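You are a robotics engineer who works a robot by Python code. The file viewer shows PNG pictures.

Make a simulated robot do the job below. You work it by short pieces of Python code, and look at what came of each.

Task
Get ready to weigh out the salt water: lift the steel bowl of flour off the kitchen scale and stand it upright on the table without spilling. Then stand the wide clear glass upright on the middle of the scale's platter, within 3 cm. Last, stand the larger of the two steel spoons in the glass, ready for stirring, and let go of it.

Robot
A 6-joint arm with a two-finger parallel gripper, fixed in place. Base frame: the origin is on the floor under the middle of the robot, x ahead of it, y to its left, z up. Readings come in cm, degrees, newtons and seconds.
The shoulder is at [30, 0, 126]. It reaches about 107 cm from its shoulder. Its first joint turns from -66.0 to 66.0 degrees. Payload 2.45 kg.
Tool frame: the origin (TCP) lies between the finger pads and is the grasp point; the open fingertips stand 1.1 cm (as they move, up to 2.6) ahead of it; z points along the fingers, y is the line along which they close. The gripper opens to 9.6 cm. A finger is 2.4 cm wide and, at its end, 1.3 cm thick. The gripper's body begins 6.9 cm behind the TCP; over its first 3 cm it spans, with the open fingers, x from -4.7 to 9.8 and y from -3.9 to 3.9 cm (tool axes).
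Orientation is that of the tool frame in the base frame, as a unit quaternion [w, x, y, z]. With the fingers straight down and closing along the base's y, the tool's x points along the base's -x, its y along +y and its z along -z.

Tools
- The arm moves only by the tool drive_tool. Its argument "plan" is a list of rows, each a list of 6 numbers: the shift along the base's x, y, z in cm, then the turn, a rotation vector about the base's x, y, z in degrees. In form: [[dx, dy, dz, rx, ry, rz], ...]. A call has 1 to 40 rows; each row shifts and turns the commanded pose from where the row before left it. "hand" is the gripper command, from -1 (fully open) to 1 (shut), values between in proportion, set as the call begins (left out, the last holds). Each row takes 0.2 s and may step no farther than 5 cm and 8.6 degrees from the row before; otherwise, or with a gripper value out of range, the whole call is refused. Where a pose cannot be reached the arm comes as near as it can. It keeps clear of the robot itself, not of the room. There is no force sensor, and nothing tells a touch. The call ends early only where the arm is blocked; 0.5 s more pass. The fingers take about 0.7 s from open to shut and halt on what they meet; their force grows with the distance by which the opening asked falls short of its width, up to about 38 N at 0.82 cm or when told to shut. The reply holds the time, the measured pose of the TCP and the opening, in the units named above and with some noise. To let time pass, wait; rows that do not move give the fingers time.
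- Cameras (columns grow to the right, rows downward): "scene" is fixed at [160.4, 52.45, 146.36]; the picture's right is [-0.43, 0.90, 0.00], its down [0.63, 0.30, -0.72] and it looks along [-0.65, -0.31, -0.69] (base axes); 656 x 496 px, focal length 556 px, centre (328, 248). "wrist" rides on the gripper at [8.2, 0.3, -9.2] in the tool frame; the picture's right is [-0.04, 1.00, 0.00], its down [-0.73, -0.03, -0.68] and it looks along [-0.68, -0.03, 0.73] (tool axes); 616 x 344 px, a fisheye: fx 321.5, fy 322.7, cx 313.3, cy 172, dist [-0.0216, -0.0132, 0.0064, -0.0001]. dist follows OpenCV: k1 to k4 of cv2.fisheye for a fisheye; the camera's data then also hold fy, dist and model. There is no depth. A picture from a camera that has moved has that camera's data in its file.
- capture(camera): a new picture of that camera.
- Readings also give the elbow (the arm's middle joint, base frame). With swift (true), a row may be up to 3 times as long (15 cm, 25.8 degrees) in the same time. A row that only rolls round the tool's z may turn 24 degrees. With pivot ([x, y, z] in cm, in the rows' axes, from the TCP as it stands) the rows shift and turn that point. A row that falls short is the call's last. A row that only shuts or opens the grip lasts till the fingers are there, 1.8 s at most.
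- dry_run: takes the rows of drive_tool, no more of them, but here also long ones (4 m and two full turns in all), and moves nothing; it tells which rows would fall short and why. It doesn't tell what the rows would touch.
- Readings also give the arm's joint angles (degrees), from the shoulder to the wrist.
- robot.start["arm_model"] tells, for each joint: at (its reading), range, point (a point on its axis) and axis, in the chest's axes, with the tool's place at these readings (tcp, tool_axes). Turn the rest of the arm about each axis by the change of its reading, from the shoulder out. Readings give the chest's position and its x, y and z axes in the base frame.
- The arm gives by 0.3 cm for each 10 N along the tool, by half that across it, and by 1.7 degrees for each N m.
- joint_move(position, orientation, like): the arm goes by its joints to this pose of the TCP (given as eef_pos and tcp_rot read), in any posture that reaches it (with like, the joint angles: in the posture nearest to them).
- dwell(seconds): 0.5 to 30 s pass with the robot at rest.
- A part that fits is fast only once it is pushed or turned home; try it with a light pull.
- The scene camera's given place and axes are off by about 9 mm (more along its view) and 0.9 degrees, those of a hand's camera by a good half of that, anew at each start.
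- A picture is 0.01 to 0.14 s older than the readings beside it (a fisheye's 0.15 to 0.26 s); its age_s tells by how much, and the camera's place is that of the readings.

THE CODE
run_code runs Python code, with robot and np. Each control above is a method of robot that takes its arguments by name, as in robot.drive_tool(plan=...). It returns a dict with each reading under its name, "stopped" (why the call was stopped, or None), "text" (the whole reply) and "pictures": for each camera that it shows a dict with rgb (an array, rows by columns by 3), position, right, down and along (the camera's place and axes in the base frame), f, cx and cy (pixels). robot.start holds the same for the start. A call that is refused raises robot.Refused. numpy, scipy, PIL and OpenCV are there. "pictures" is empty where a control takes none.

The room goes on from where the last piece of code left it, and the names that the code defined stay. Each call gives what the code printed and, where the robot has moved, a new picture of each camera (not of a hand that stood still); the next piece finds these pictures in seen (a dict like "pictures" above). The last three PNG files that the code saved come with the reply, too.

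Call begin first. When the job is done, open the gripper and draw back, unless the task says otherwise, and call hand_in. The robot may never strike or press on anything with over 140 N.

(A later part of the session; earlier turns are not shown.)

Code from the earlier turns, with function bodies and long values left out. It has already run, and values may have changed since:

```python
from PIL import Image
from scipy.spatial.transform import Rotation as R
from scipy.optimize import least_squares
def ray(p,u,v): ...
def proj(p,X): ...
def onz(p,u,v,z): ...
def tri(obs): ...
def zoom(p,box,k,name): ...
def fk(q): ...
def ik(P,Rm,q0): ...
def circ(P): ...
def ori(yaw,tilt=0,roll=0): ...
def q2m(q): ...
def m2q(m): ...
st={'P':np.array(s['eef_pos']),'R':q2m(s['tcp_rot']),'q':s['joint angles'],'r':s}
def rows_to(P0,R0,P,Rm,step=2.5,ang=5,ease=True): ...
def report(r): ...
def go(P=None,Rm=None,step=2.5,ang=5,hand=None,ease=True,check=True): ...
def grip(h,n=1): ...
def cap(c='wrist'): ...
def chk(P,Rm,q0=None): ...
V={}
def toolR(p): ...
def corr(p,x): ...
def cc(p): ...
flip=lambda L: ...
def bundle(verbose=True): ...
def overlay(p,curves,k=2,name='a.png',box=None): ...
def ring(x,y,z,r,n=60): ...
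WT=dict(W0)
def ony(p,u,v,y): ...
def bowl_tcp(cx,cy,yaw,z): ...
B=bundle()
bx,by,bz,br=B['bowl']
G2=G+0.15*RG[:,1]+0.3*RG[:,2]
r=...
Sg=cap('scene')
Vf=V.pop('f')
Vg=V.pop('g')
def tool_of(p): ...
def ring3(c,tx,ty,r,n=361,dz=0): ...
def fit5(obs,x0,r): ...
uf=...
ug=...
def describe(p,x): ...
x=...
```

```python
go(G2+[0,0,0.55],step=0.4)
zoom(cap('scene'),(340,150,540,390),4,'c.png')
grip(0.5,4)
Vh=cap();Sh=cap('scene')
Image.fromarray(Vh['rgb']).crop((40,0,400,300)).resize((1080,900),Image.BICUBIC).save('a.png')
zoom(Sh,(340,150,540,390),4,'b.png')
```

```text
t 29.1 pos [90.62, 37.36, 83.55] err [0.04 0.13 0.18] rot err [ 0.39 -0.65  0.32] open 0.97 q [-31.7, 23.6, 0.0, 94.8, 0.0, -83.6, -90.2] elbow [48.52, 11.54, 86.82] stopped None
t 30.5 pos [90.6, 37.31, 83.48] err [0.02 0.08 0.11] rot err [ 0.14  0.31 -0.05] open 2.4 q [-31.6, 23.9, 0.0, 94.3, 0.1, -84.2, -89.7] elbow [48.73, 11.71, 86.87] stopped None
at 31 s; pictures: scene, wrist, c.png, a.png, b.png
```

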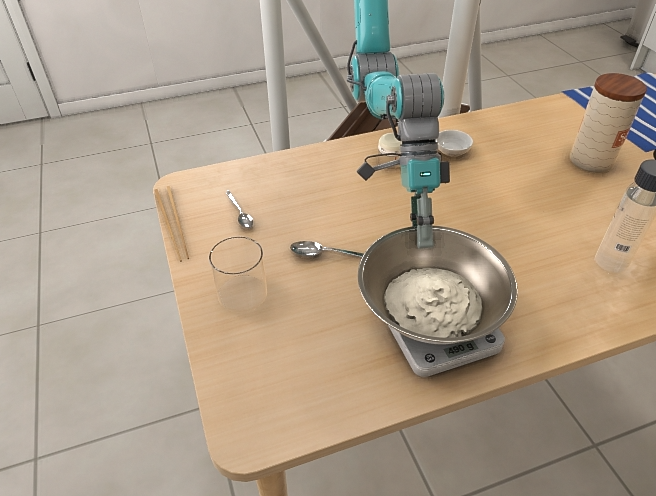

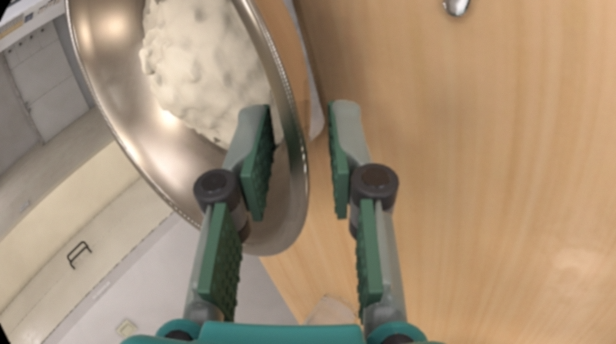

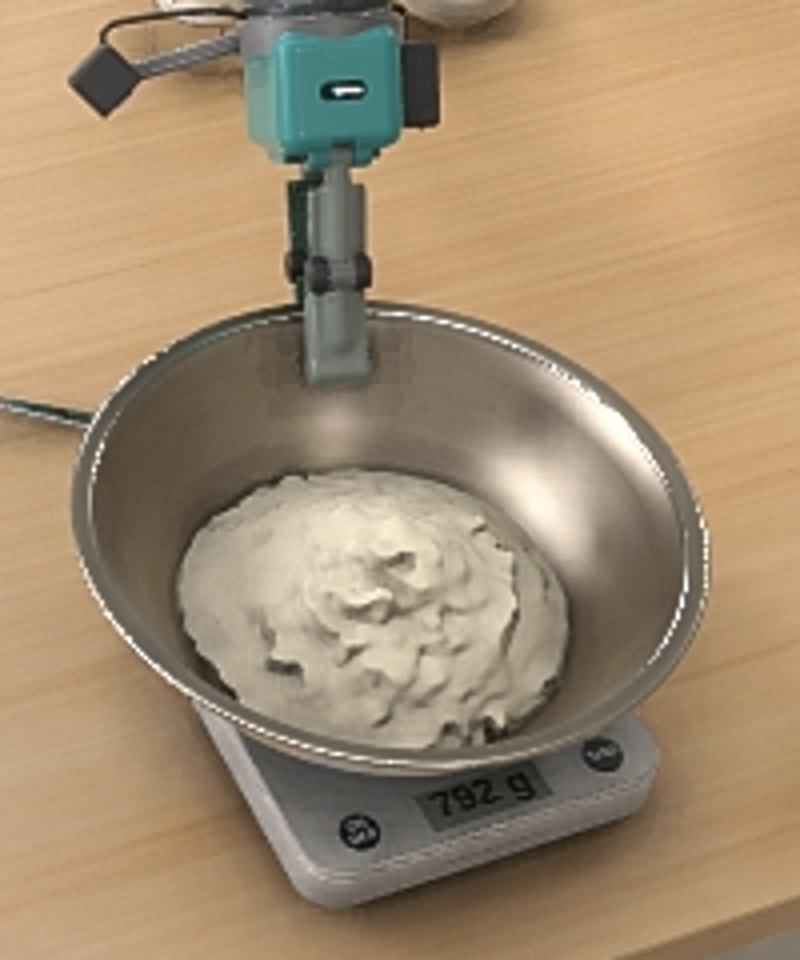

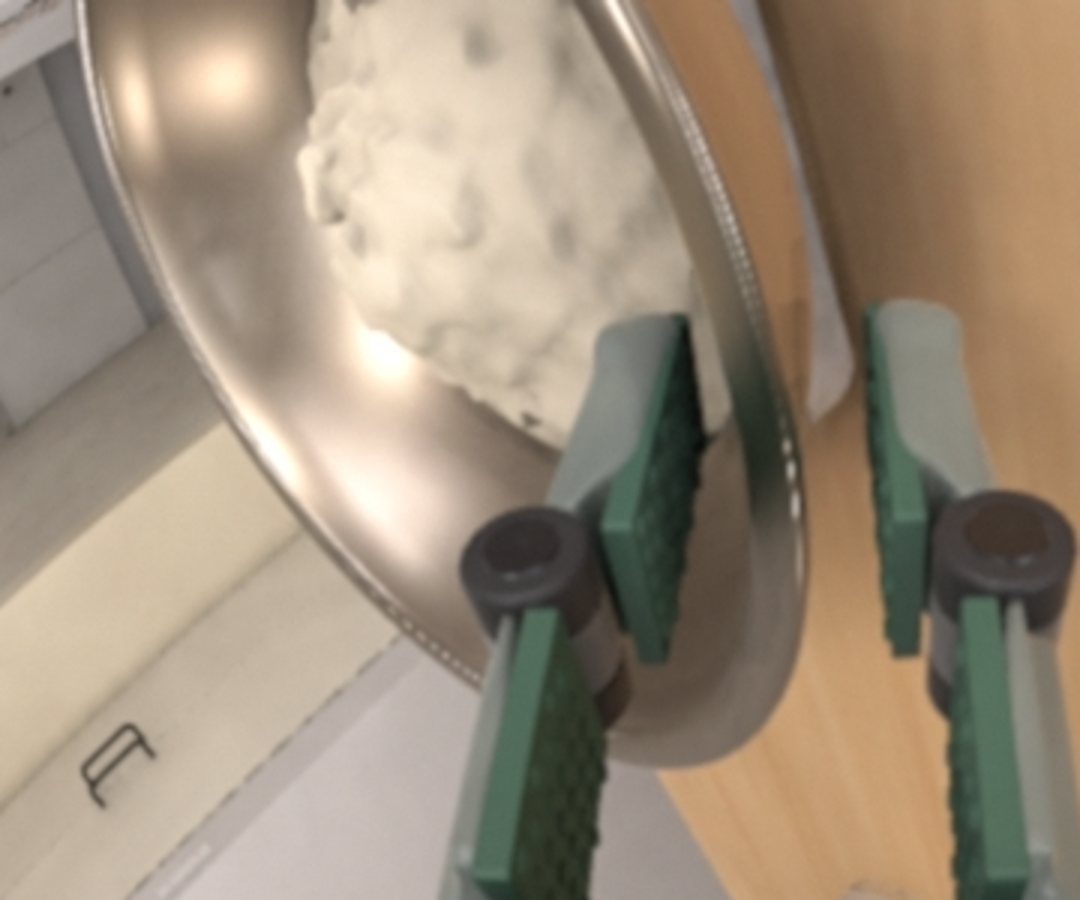

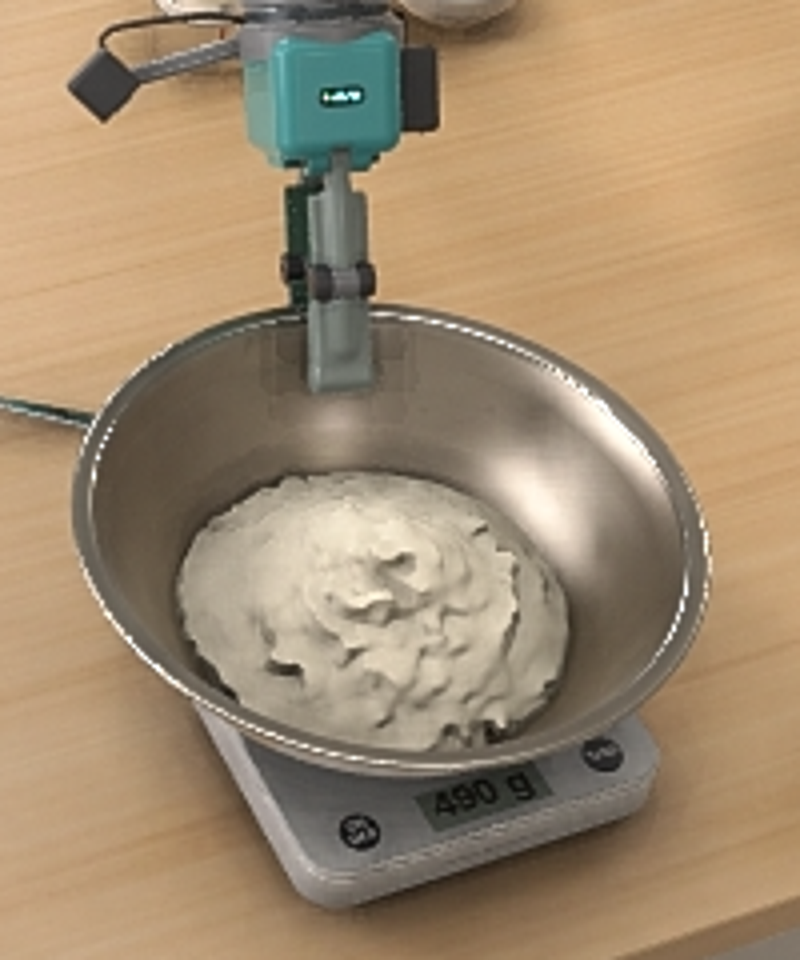

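```python
uh=np.array([(78,10),(98,135),(152,280),(230,425),(315,545),(400,628),(478,688),(685,766),(760,730),(798,640),(806,510),(788,390),(750,255),(700,130),(640,5)])/3+[40,0]
us=np.array([(71,500),(100,408),(200,328),(440,312),(560,360),(665,450),(711,570),(660,680),(540,755),(440,770),(250,728),(120,622)])/4+[340,150]
x,e=fit5([(Vh,uh),(Sh,us)],[bx,by,bz,0,0],br);print(e);describe(Vh,x)
bx2,by2=x[:2]
yaw=31.2;TL=39
RG=ori(yaw,TL,-90)
F=np.array([bx2-br*np.cos(np.radians(yaw)),by2-br*np.sin(np.radians(yaw)),x[2]])
G3=F-RG@np.array([0,0.22,-1.7])-[0,0,0.1]
print(G3,st['P'])
go(G3,RG,step=0.5,ang=2)
grip(0.72,3)
Vi=cap()
Image.fromarray(Vi['rgb']).crop((40,0,400,300)).resize((1080,900),Image.BICUBIC).save('a.png')
zoom(cap('scene'),(340,150,540,390),4,'b.png')
```

```text
0.5974485537197437
fit [100.53  42.79  84.2    0.16  -0.24] tilt 0.289015187904867 nearest flange pt in tool [-0.05  0.15 -0.93] axis in tool [-0.   -0.55 -0.83] angle 33.70420341500436
[91.1  37.08 82.92] [90.58 37.23 83.37]
t 32.0 pos [91.04, 37.09, 82.93] err [-0.06  0.01  0.01] rot err [ 0.02  0.2  -0.21] open 2.4 q [-31.5, 21.7, 0.0, 95.3, -0.3, -78.0, -89.6] elbow [47.39, 10.74, 86.03] stopped None
t 33.1 pos [91.11, 37.11, 82.91] err [ 0.01  0.03 -0.01] rot err [-0.22  0.21 -0.28] open 1.31 q [-31.4, 21.7, 0.0, 95.2, -0.2, -78.0, -89.7] elbow [47.39, 10.74, 86.03] stopped None
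at 33 s; pictures: scene, wrist, a.png, b.png
```

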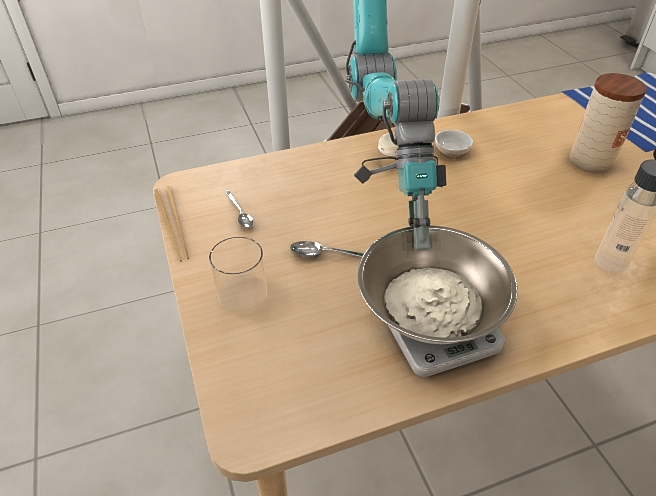

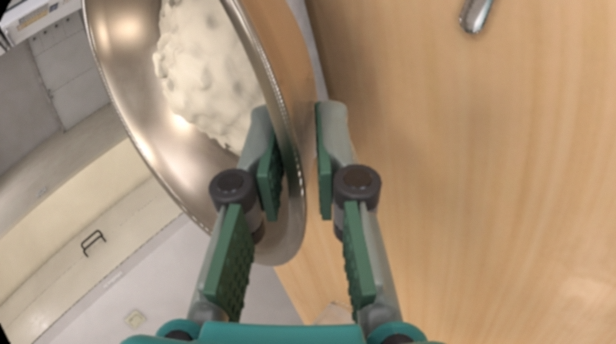

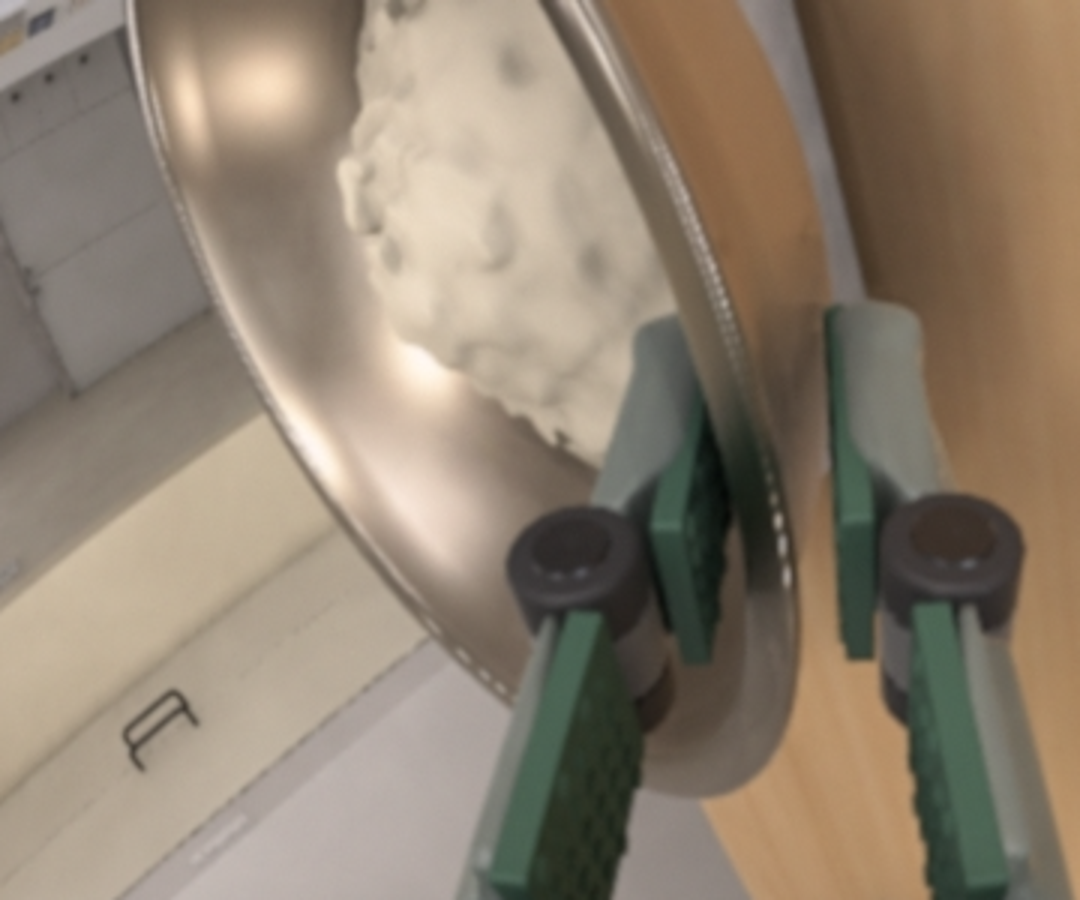

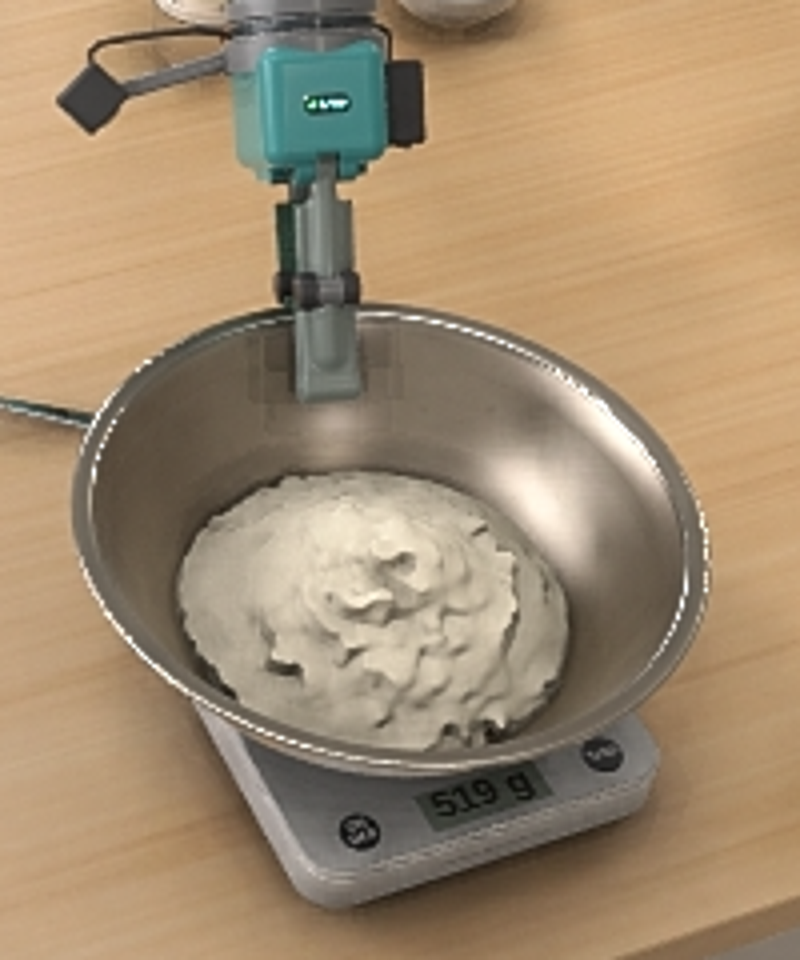

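```python
grip(1.0,5)
zoom(cap('scene'),(340,150,540,390),4,'c.png')
for dz in (0.6,1.2,1.8):
    go(G3+[0,0,dz],step=0.3)
for i in range(3):
    r=robot.dwell(seconds=0.5);print(r['time_s'],r['opening'])
Vj=cap();Sj=cap('scene')
Image.fromarray(Vj['rgb']).crop((40,0,400,300)).resize((1080,900),Image.BICUBIC).save('a.png')
zoom(Sj,(340,150,540,390),4,'b.png')
```

```text
t 35.5 pos [91.12, 37.14, 82.93] err [0.02 0.06 0.01] rot err [-0.75  1.04 -0.22] open 0.87 q [-31.4, 22.3, 0.0, 94.9, -0.2, -79.2, -89.7] elbow [47.33, 10.79, 86.31] stopped None
t 36.9 pos [90.95, 37.16, 83.8] err [-0.15  0.08  0.28] rot err [-0.48  0.48 -0.25] open 0.87 q [-31.5, 22.3, 0.0, 95.8, -0.4, -79.7, -89.6] elbow [47.33, 10.79, 86.31] stopped None
t 38.6 pos [90.85, 37.23, 84.5] err [-0.25  0.15  0.38] rot err [ 0.27  0.35 -0.27] open 0.87 q [-31.4, 22.3, 0.0, 96.6, -0.1, -80.0, -89.5] elbow [47.5, 10.8, 86.68] stopped None
t 39.7 pos [91.08, 37.19, 84.73] err [-0.02  0.11  0.01] rot err [ 0.27  0.35 -0.27] open 0.87 q [-31.4, 22.7, 0.0, 96.8, 0.0, -80.5, -89.6] elbow [48.0, 11.12, 86.33] stopped None
40.2 0.87
40.7 0.87
41.2 0.87
at 41 s; pictures: scene, wrist, c.png, a.png, b.png
```

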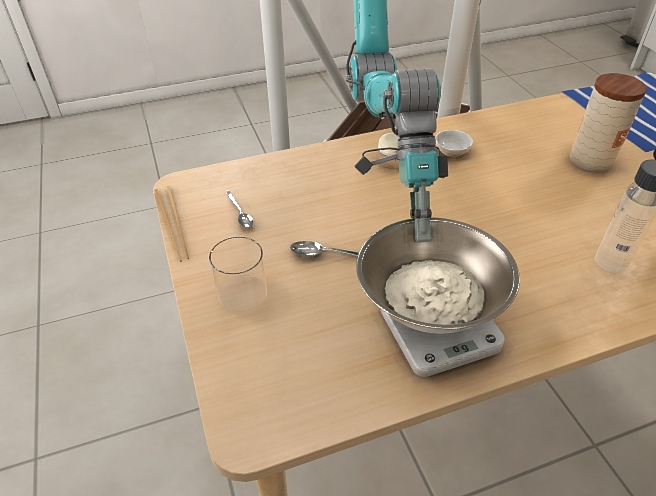

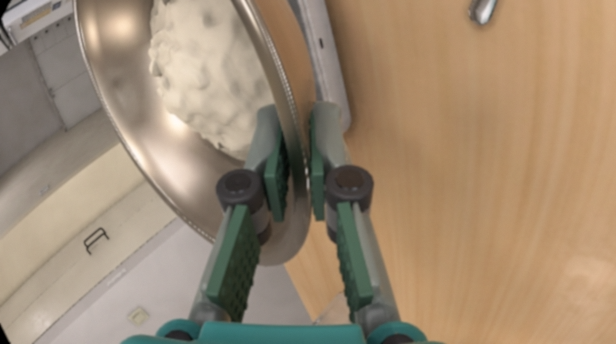

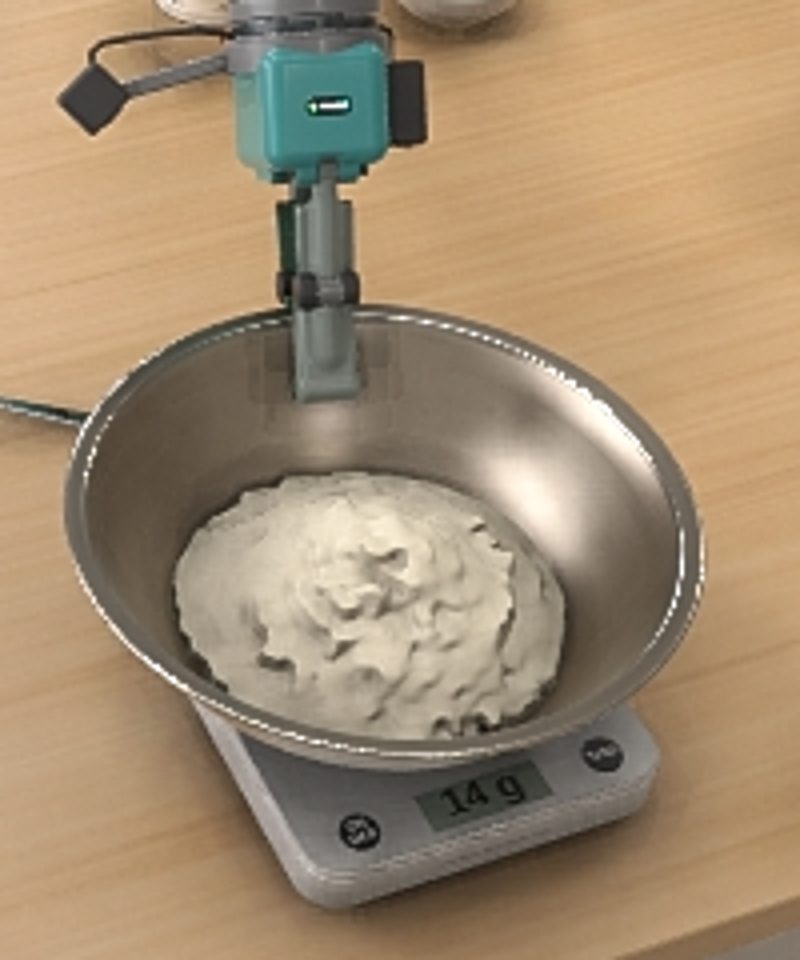

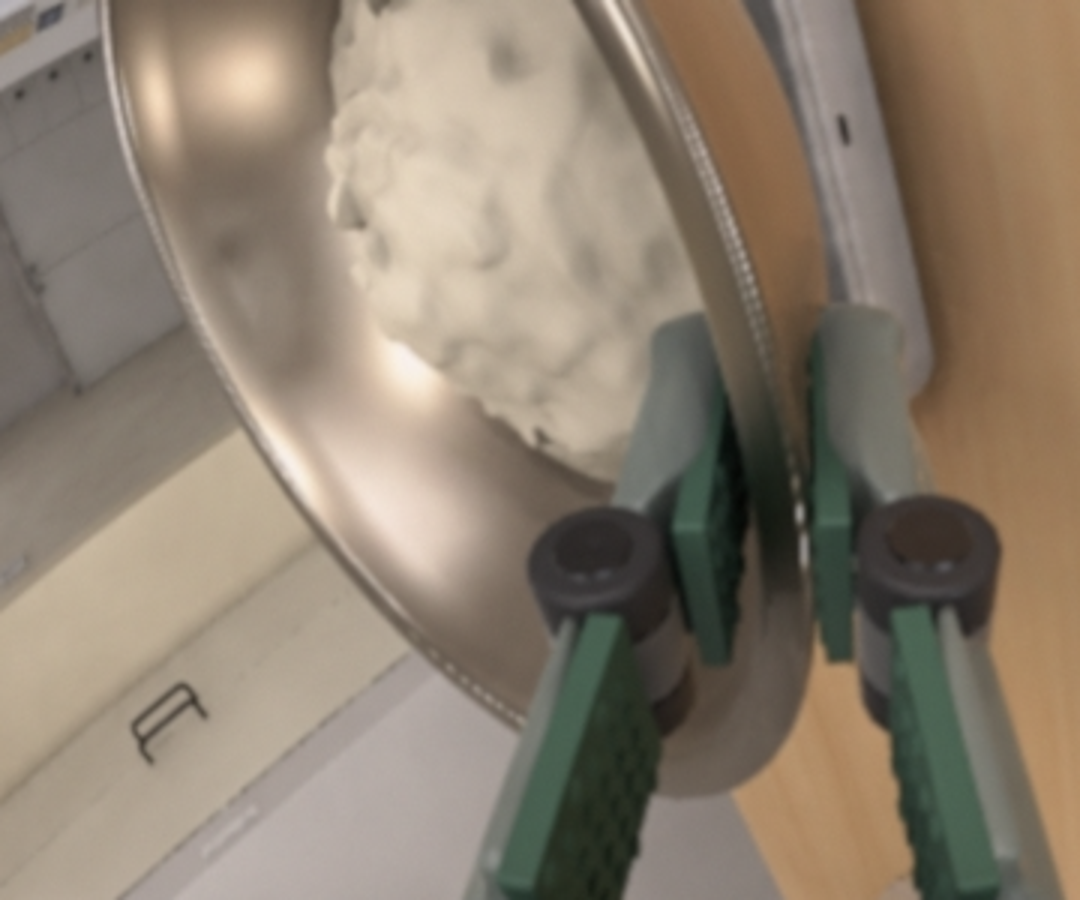

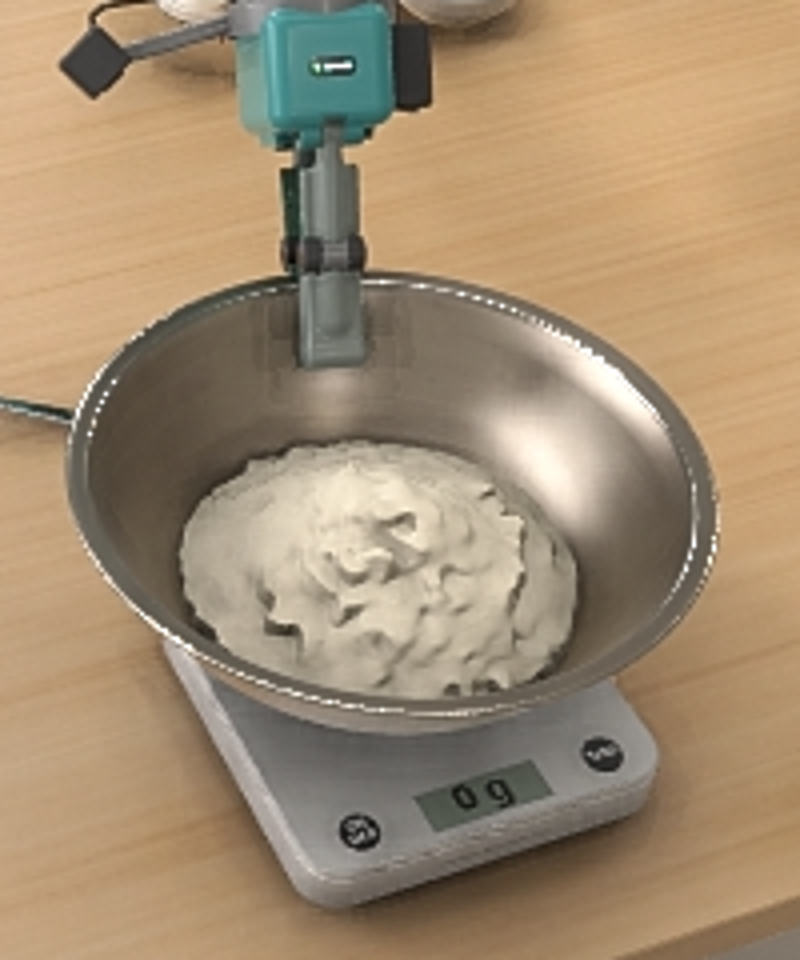

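```python
uj=np.array([(102,10),(122,135),(178,295),(252,440),(335,560),(430,660),(520,730),(685,798),(765,762),(805,670),(811,530),(790,390),(752,255),(703,130),(645,8)])/3+[40,0]
us=np.array([(66,465),(98,378),(200,296),(360,271),(520,300),(650,385),(720,520),(680,625),(570,695),(440,717),(250,680),(120,585)])/4+[340,150]
x,e=fit5([(Vj,uj),(Sj,us)],[bx2,by2,bz+2,0,0],br);print(e);describe(Vj,x)
Pm,Rm=tool_of(Vj);bc_t=Rm.T@(x[:3]-Pm);bn_t=Rm.T@R.from_rotvec([x[3],x[4],0],degrees=True).apply([0,0,1]);print(bc_t,bn_t)
def bowl_pose(c,yw):
    Rm=ori(yw,TL,-90);n=Rm@bn_t;ax=np.cross(n,[0,0,1]);Rm=R.from_rotvec(ax).as_matrix()@Rm
    return np.array(c)-Rm@bc_t,Rm
P1,R1=bowl_pose([87,45,86.0],38);P2,R2=bowl_pose([74.5,47,86.0],45)
chk(P1,R1);chk(P2,R2);chk(P2-[0,0,4.5],R2)
go(P1,R1,step=1.0,ang=1.5)
```

```text
0.6277692561409304
fit [100.44  42.54  86.36   2.71  -1.81] tilt 3.2600940443889406 nearest flange pt in tool [-0.01  0.24 -1.4 ] axis in tool [ 0.02 -0.59 -0.81] angle 35.826398999427866
[-0.01 -9.71  5.78] [ 0.02 -0.59 -0.81]
[78.15 38.04 85.01] q [-38.8   12.88   0.   112.45  -1.52 -89.51 -90.14] err 0.00 elbow [40.73  8.7  83.49]
[66.57 39.01 85.01] q [-47.91   3.79   0.   124.34  -2.76 -92.37 -88.55] err 0.00 elbow [34.6   5.19 81.82]
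[66.57 39.01 80.51] q [-47.91   0.82   0.   120.4   -2.76 -85.47 -88.22] err 0.00 elbow [33.06  3.49 81.51]
t 44.7 pos [77.98, 38.05, 85.12] err [-0.17  0.01  0.11] rot err [-0.09  0.25 -0.01] open 0.87 q [-39.0, 12.8, 0.0, 113.2, -1.6, -90.3, -90.1] elbow [40.93, 8.61, 83.7] stopped None
at 45 s; pictures: scene, wrist
```

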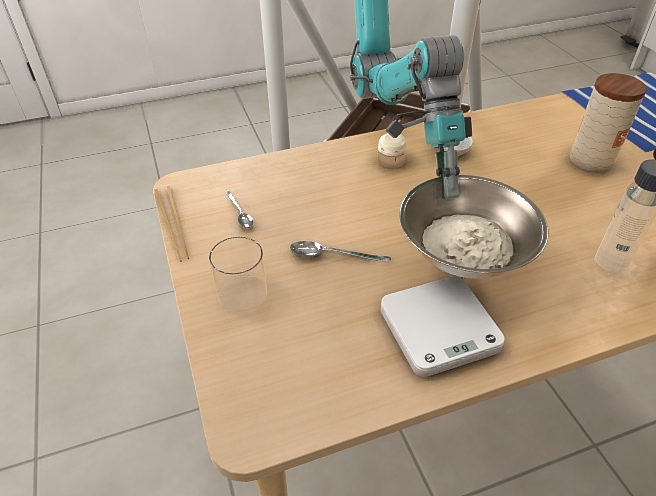

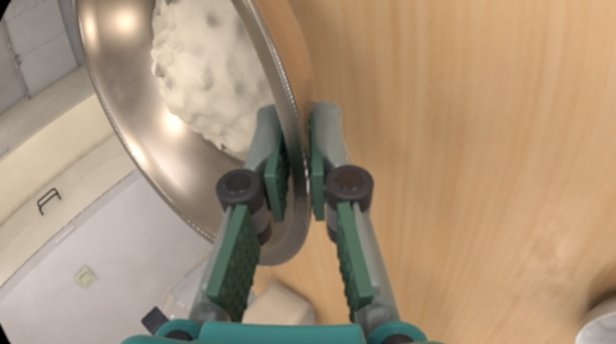

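```python
go(P2,R2,step=1.0,ang=1.5)
Sk=cap('scene');Vk=cap()
zoom(Sk,(370,265,520,385),7,'a.png')
zoom(Vj,(270,0,390,160),6,'b.png')
```

```text
t 48.2 pos [66.53, 39.15, 85.11] err [-0.04  0.14  0.1 ] rot err [0.   0.06 0.1 ] open 0.87 q [-48.2, 3.7, 0.0, 124.9, -2.8, -92.7, -88.4] elbow [34.46, 4.92, 81.85] stopped None
at 48 s; pictures: scene, wrist, a.png, b.png
```

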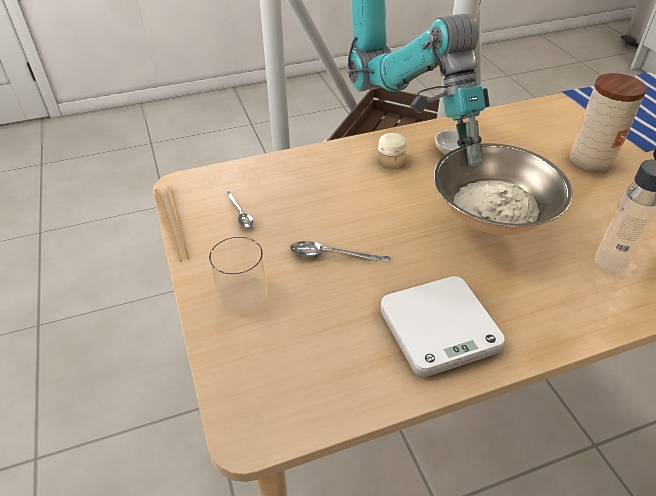

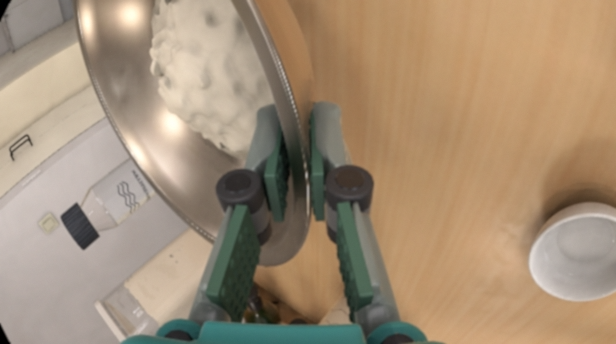

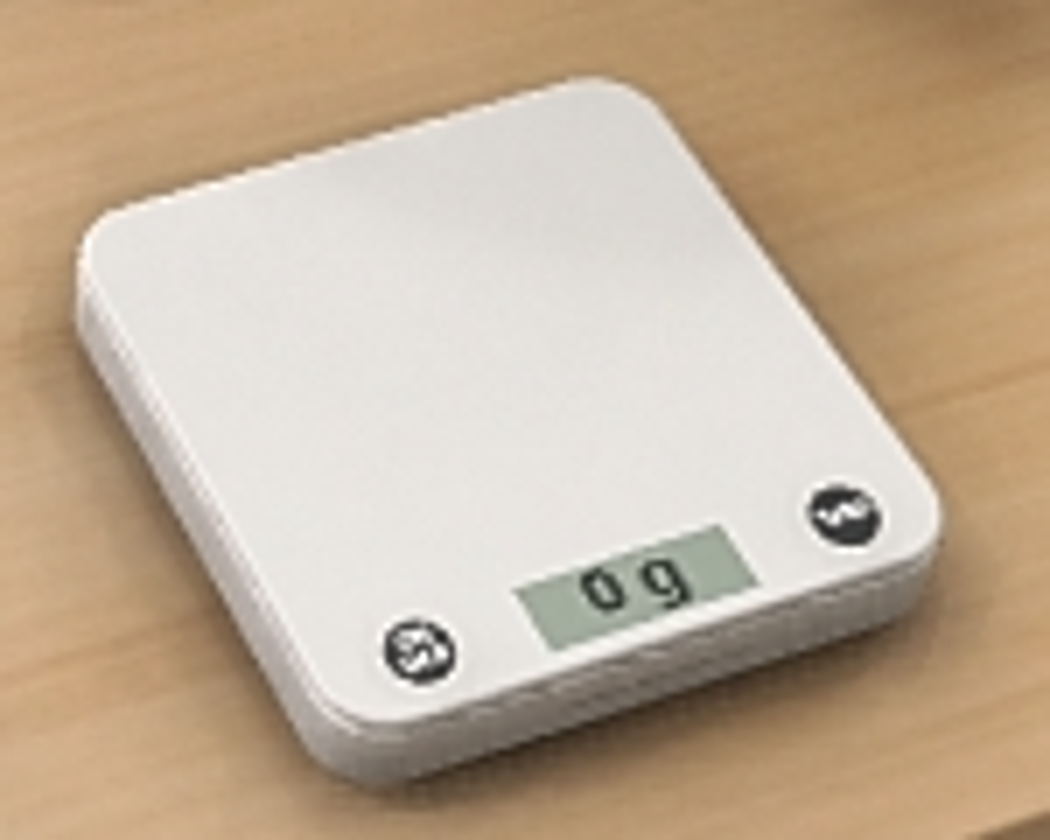

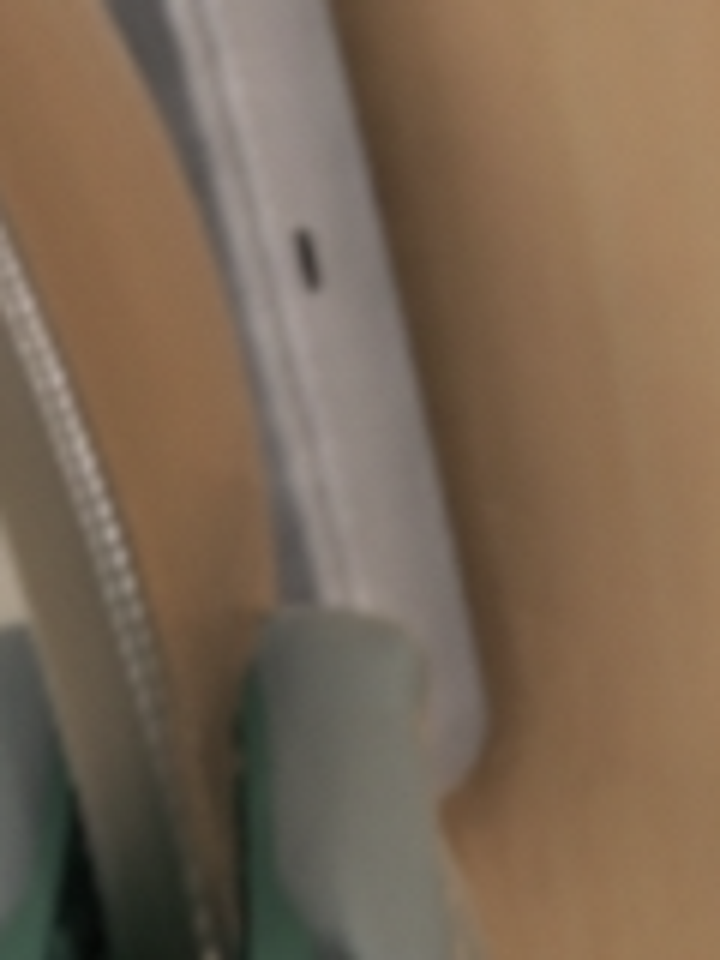

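```python
cs=cc(Sk);z7=lambda L:np.array(L)/7+[370,265]
back=z7([(150,201),(350,143),(550,84)]);front=z7([(420,718),(650,641),(900,560)]);left=z7([(110,320),(200,485),(300,670)]);right=z7([(680,140),(800,305),(920,470)])
jb=np.array([(175,30),(245,330),(315,590)])/6+[270,0];jbot=np.array([(333,30),(410,330),(478,650)])/6+[270,0]
fbot=z7([(450,772),(650,703),(850,635)])
u=np.array([np.cos(np.radians(45)),np.sin(np.radians(45))]);w=np.array([-u[1],u[0]])
for z in (74,74.3,75.5,76,76.5,77):
    f=lambda p,L,a:np.array([onz(p,*uv,z)[:2]@a for uv in L])
    print(z,'back s',f(cs,back,u),'back w',f(cc(Vj),jb,u),'bot w',f(cc(Vj),jbot,u),'front',f(cs,front,u),'fbot',f(cs,fbot,u),'l',f(cs,left,w),'r',f(cs,right,w))
```

```text
74 back s [94.07 93.98 93.87] back w [98.8  98.97 98.93] bot w [96.41 96.35 96.4 ] front [110.08 109.98 109.93] fbot [111.56 111.44 111.35] l [-46.84 -46.87 -46.91] r [-30.76 -30.73 -30.7 ]
74.3 back s [94.3  94.22 94.1 ] back w [98.51 98.69 98.64] bot w [96.17 96.11 96.15] front [110.24 110.14 110.1 ] fbot [111.72 111.61 111.51] l [-46.96 -46.99 -47.03] r [-30.95 -30.91 -30.88]
75.5 back s [95.23 95.15 95.03] back w [97.37 97.53 97.49] bot w [95.19 95.13 95.18] front [110.91 110.82 110.77] fbot [112.36 112.25 112.17] l [-47.44 -47.46 -47.51] r [-31.69 -31.65 -31.62]
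76 back s [95.62 95.54 95.42] back w [96.9  97.05 97.01] bot w [94.78 94.73 94.77] front [111.19 111.1  111.05] fbot [112.63 112.53 112.44] l [-47.64 -47.66 -47.71] r [-32.   -31.96 -31.93]
76.5 back s [96.01 95.93 95.81] back w [96.42 96.57 96.53] bot w [94.38 94.32 94.36] front [111.47 111.38 111.33] fbot [112.9  112.8  112.71] l [-47.84 -47.86 -47.91] r [-32.3  -32.27 -32.24]
77 back s [96.4  96.32 96.2 ] back w [95.95 96.09 96.05] bot w [93.97 93.92 93.96] front [111.75 111.66 111.61] fbot [113.17 113.07 112.98] l [-48.04 -48.06 -48.1 ] r [-32.61 -32.58 -32.55]
at 48 s; pictures: none, as the robot has not moved
```

```python
go(P2-[0,0,3.9],step=0.7)
for dz in (4.3,4.6,4.85):
    go(P2-[0,0,dz],step=0.3)
Vl=cap();Sl=cap('scene')
zoom(Sl,(410,110,600,270),5,'b.png')
Image.fromarray(Vl['rgb']).crop((40,0,400,300)).resize((1080,900),Image.BICUBIC).save('a.png')
```

```text
t 50.2 pos [66.47, 39.11, 81.27] err [-0.1   0.1   0.16] rot err [-0.05  0.21  0.12] open 0.87 q [-48.2, 1.1, 0.0, 121.5, -2.8, -86.8, -88.1] elbow [33.6, 3.53, 81.58] stopped None
t 51.4 pos [66.4, 38.95, 80.78] err [-0.17 -0.06  0.07] rot err [0.   0.06 0.1 ] open 0.87 q [-48.3, 0.8, 0.0, 121.2, -2.9, -86.2, -88.0] elbow [33.19, 3.42, 81.42] stopped None
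t 51.9 pos [66.56, 39.05, 80.52] err [-0.01  0.04  0.11] rot err [0.   0.06 0.1 ] open 0.87 q [-48.3, 0.6, 0.0, 120.9, -2.9, -85.8, -88.0] elbow [32.93, 3.47, 81.65] stopped None
t 52.4 pos [66.44, 39.1, 80.36] err [-0.13  0.09  0.2 ] rot err [ 0.49 -0.1  -0.02] open 0.87 q [-48.3, 0.3, 0.0, 120.8, -2.8, -85.0, -87.9] elbow [32.89, 3.02, 81.37] stopped None
at 52 s; pictures: scene, wrist, b.png, a.png
```

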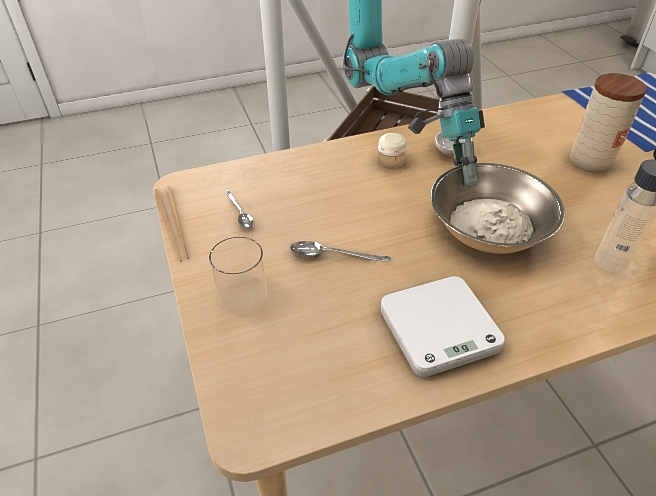

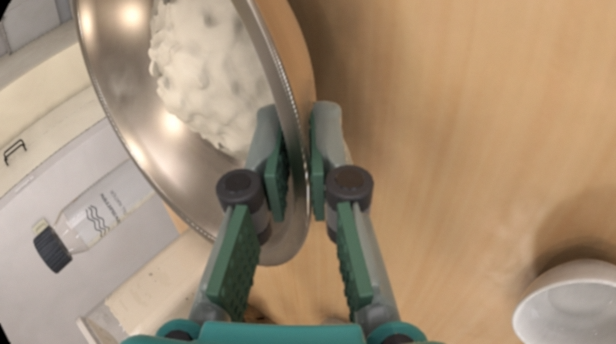

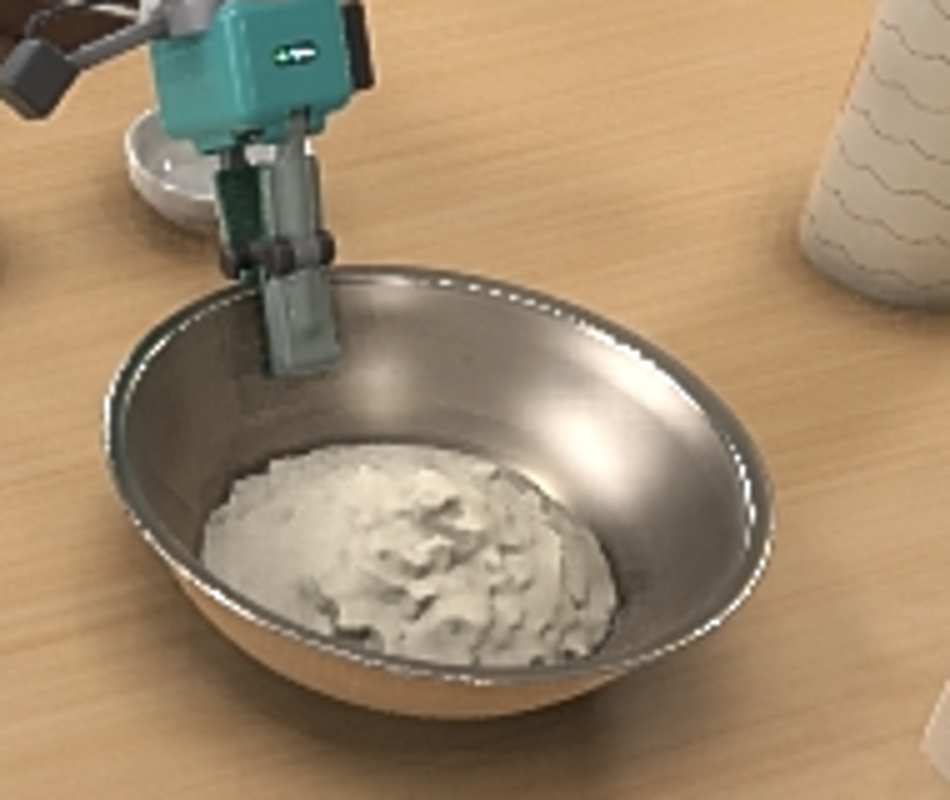

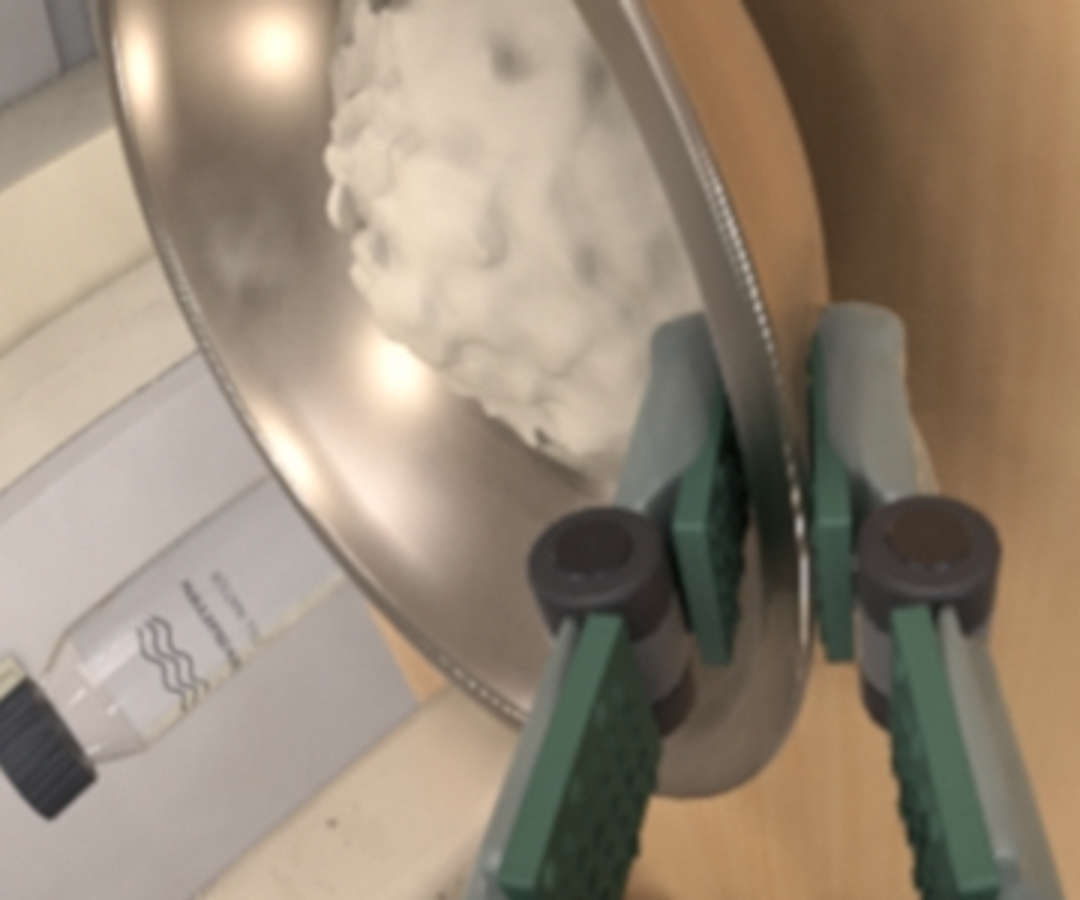

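```python
go(P2-[0,0,5.0],step=0.3)
grip(0.65,3)
grip(0.25,3)
Vl2=cap()
Image.fromarray(Vl2['rgb']).crop((40,0,400,300)).resize((1080,900),Image.BICUBIC).save('a.png')
go(st['P']-7*st['R'][:,2],step=1.2)
zoom(cap('scene'),(410,110,600,270),5,'b.png')
```

```text
t 52.9 pos [66.43, 39.08, 80.32] err [-0.14  0.07  0.31] rot err [ 0.63 -0.31  0.07] open 0.87 q [-48.2, 0.2, 0.0, 120.8, -2.7, -84.6, -87.9] elbow [32.86, 3.04, 81.43] stopped None
t 54.1 pos [66.45, 39.03, 80.19] err [-0.12  0.02  0.18] rot err [0.05 0.16 0.13] open 1.74 q [-48.4, 0.4, 0.0, 120.6, -3.0, -85.2, -87.9] elbow [32.99, 3.19, 81.58] stopped None
t 55.3 pos [66.44, 39.03, 80.17] err [-0.13  0.02  0.16] rot err [0.05 0.16 0.13] open 3.58 q [-48.4, 0.4, 0.0, 120.6, -3.0, -85.2, -87.9] elbow [32.99, 3.19, 81.58] stopped None
t 57.6 pos [63.5, 36.34, 85.88] err [-0.08  0.13  0.2 ] rot err [0.05 0.16 0.13] open 3.58 q [-49.0, -0.6, 0.0, 131.1, -3.4, -94.8, -87.9] elbow [32.37, 2.47, 81.72] stopped None
at 58 s; pictures: scene, wrist, a.png, b.png
```

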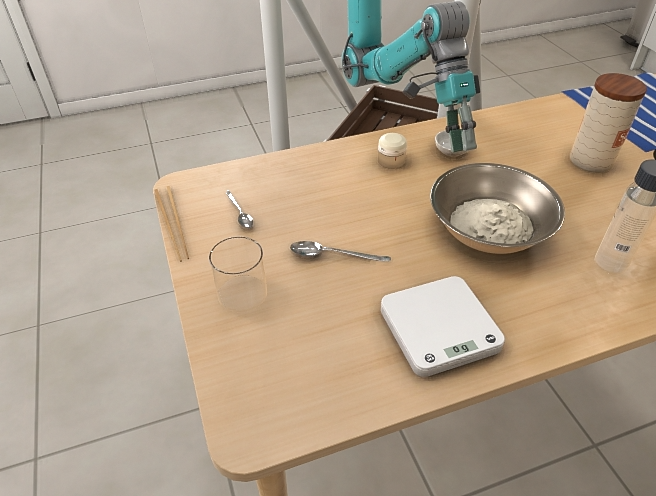

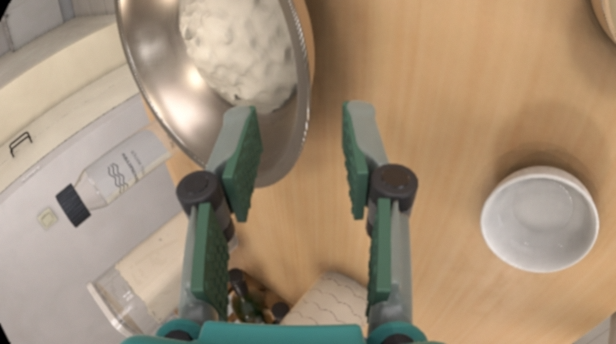

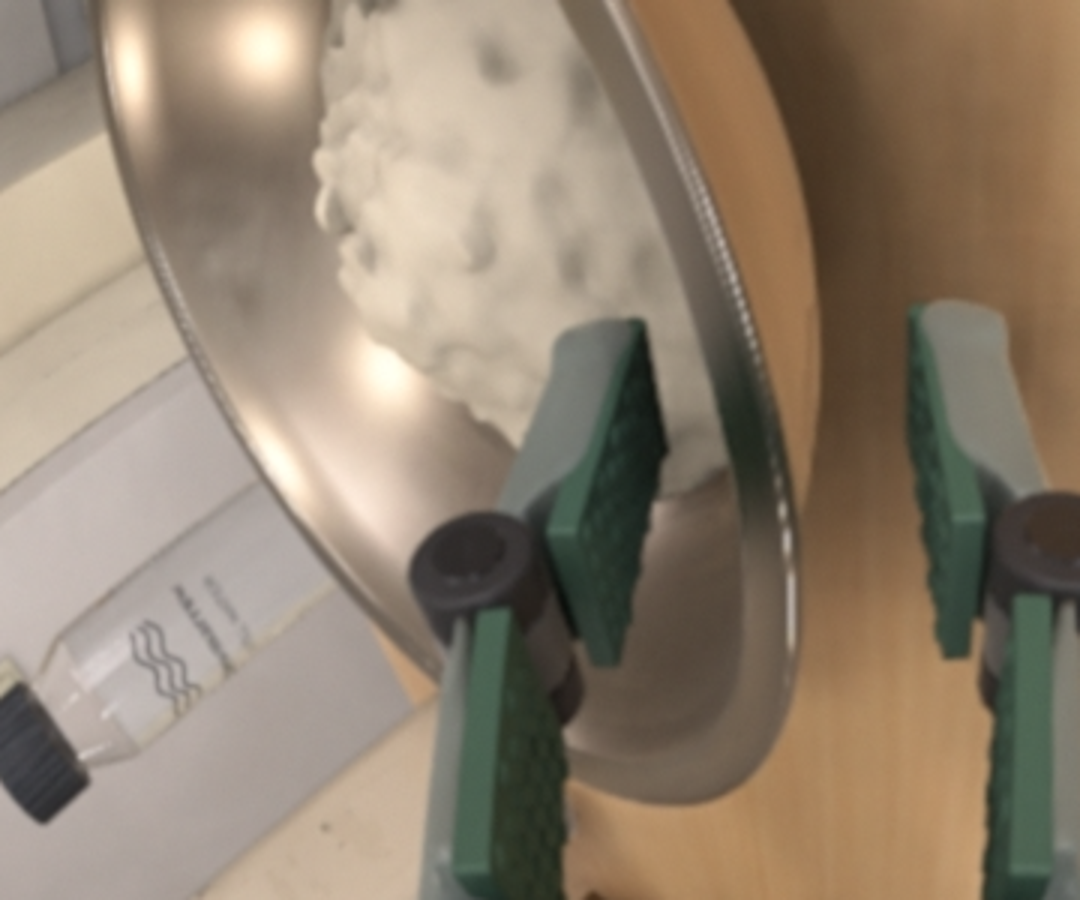

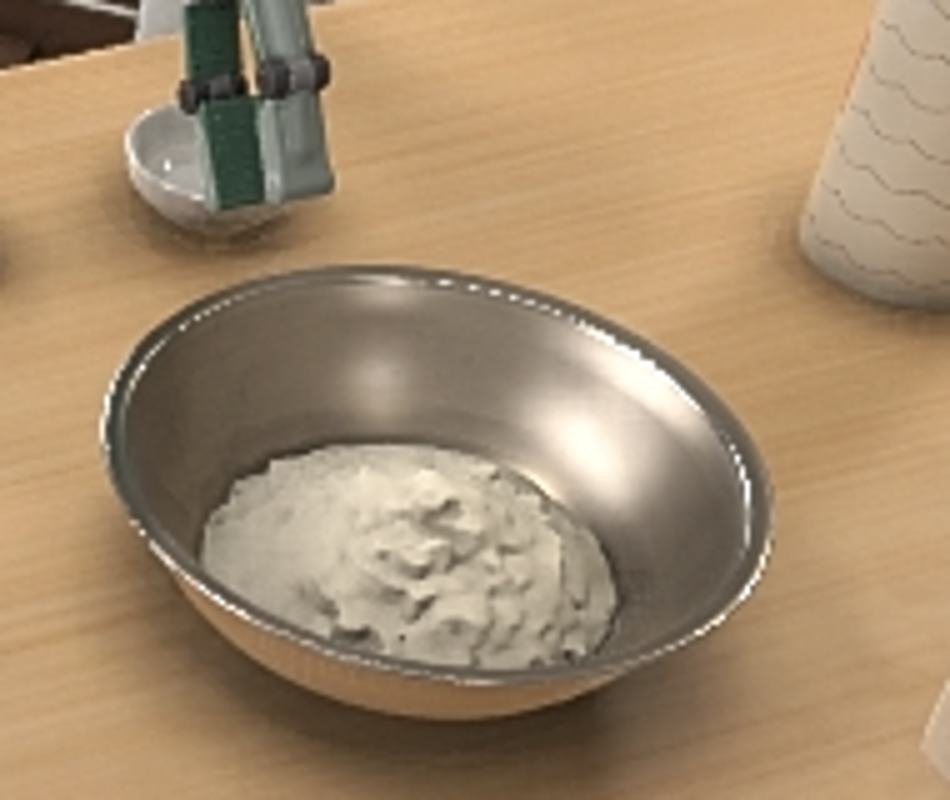

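```python
go([70,33,93],ori(38,36,-90))
go([91,26,90],ori(23,25,-90),hand=-1)
V['k']=cap()
go([91,22,88],ori(20,15,-45),ang=8)
V['l']=cap()
go([91,18,86],ori(16,8,0),ang=8)
V['m']=cap()
for n,k in zip('abc','klm'): Image.fromarray(V[k]['rgb']).resize((1232,688),Image.BICUBIC).save(n+'.png')
```

```text
t 59.5 pos [70.04, 33.1, 93.22] err [0.04 0.1  0.22] rot err [-0.04  0.44  0.13] open 3.58 q [-40.1, 9.3, 0.0, 132.7, -1.1, -106.2, -88.6] elbow [38.52, 7.11, 82.93] stopped None
t 62.3 pos [90.8, 26.11, 90.0] err [-0.2   0.11  0.  ] rot err [ 0.31  0.16 -0.04] open 9.57 q [-23.2, 26.8, 0.0, 103.2, 0.2, -104.9, -89.7] elbow [51.86, 9.49, 88.22] stopped None
t 64.8 pos [90.86, 22.11, 88.03] err [-0.14  0.11  0.03] rot err [ 0.1  -0.15  0.2 ] open 9.57 q [-20.0, 28.6, 0.0, 99.0, 0.1, -112.3, -45.1] elbow [53.44, 8.51, 88.93] stopped None
Traceback (most recent call last):
  File "code29", line 7, in <module>
    go([91,18,86],ori(16,8,0),ang=8)
    ~~^^^^^^^^^^^^^^^^^^^^^^^^^^^^^^
  File "code4", line 28, in go
    if e>.4: raise Exception(f'IK fail at {p} q={q} e={e}')
             ^^^^^^^^^^^^^^^^^^^^^^^^^^^^^^^^^^^^^^^^^^^^^^
Exception: IK fail at [91. 18. 86.] q=[ -16.45   29.4     0.     94.21   -0.08 -115.      0.42] e=0.4582142992403696
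at 65 s; pictures: scene, wrist
```

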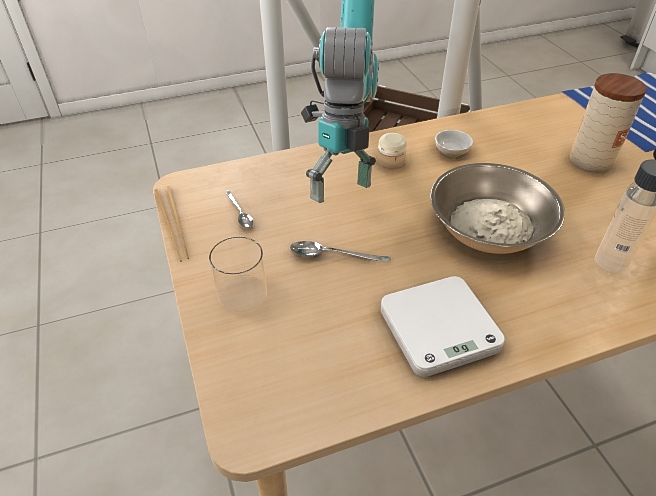

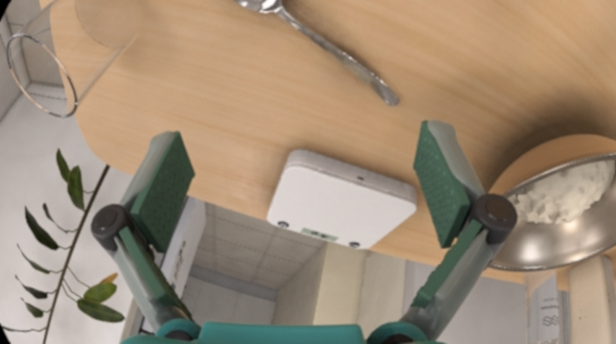

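```python
go([88,20,83],ori(18,12,0),ang=8)
V['m']=cap()
Image.fromarray(V['m']['rgb']).resize((1232,688),Image.BICUBIC).save('a.png')
Image.fromarray(V['l']['rgb']).resize((1232,688),Image.BICUBIC).save('b.png')
gx,gy,gz,gr=B['glass'];gyaw=np.degrees(np.arctan2(gy,gx-30));RGl=ori(gyaw,20,0)
GG=np.array([gx,gy,gz-2.3])
chk(GG,RGl);chk([101.1,44.2,85.5],ori(31.8,20,0))
go([93,17,89],ori(14,20,0))
go(GG-7.5*RGl[:,2]+[0,0,0.5],RGl)
V['n']=cap()
overlay(V['n'],[ring(*B['glass'])],2,'c.png')
```

```text
t 67.0 pos [87.89, 20.12, 83.22] err [-0.11  0.12  0.22] rot err [-0.   -0.21 -0.07] open 9.57 q [-19.3, 23.1, 0.0, 100.5, -0.3, -111.2, 1.3] elbow [50.19, 6.97, 86.53] stopped None
[109.28  11.56  81.55] q [ -8.3   43.12   0.    61.64  -0.01 -84.77   0.01] err 0.00 elbow [62.96  4.8  96.28]
[101.1  44.2  85.5] q [-31.84  50.46   0.    53.49  -0.02 -83.95   0.04] err 0.00 elbow [ 61.26  19.46 100.79]
t 68.8 pos [92.93, 17.09, 89.29] err [-0.07  0.09  0.29] rot err [ 0.32  0.2  -0.06] open 9.57 q [-15.3, 27.7, 0.0, 101.6, -0.2, -109.3, 1.4] elbow [53.3, 6.35, 88.34] stopped None
t 70.9 pos [106.66, 11.42, 89.37] err [-0.08  0.23  0.27] rot err [ 0.22 -0.19 -0.23] open 9.57 q [-8.5, 42.0, 0.0, 75.6, 0.1, -97.4, 0.3] elbow [62.74, 4.83, 95.98] stopped None
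at 71 s; pictures: scene, wrist, a.png, b.png, c.png
```

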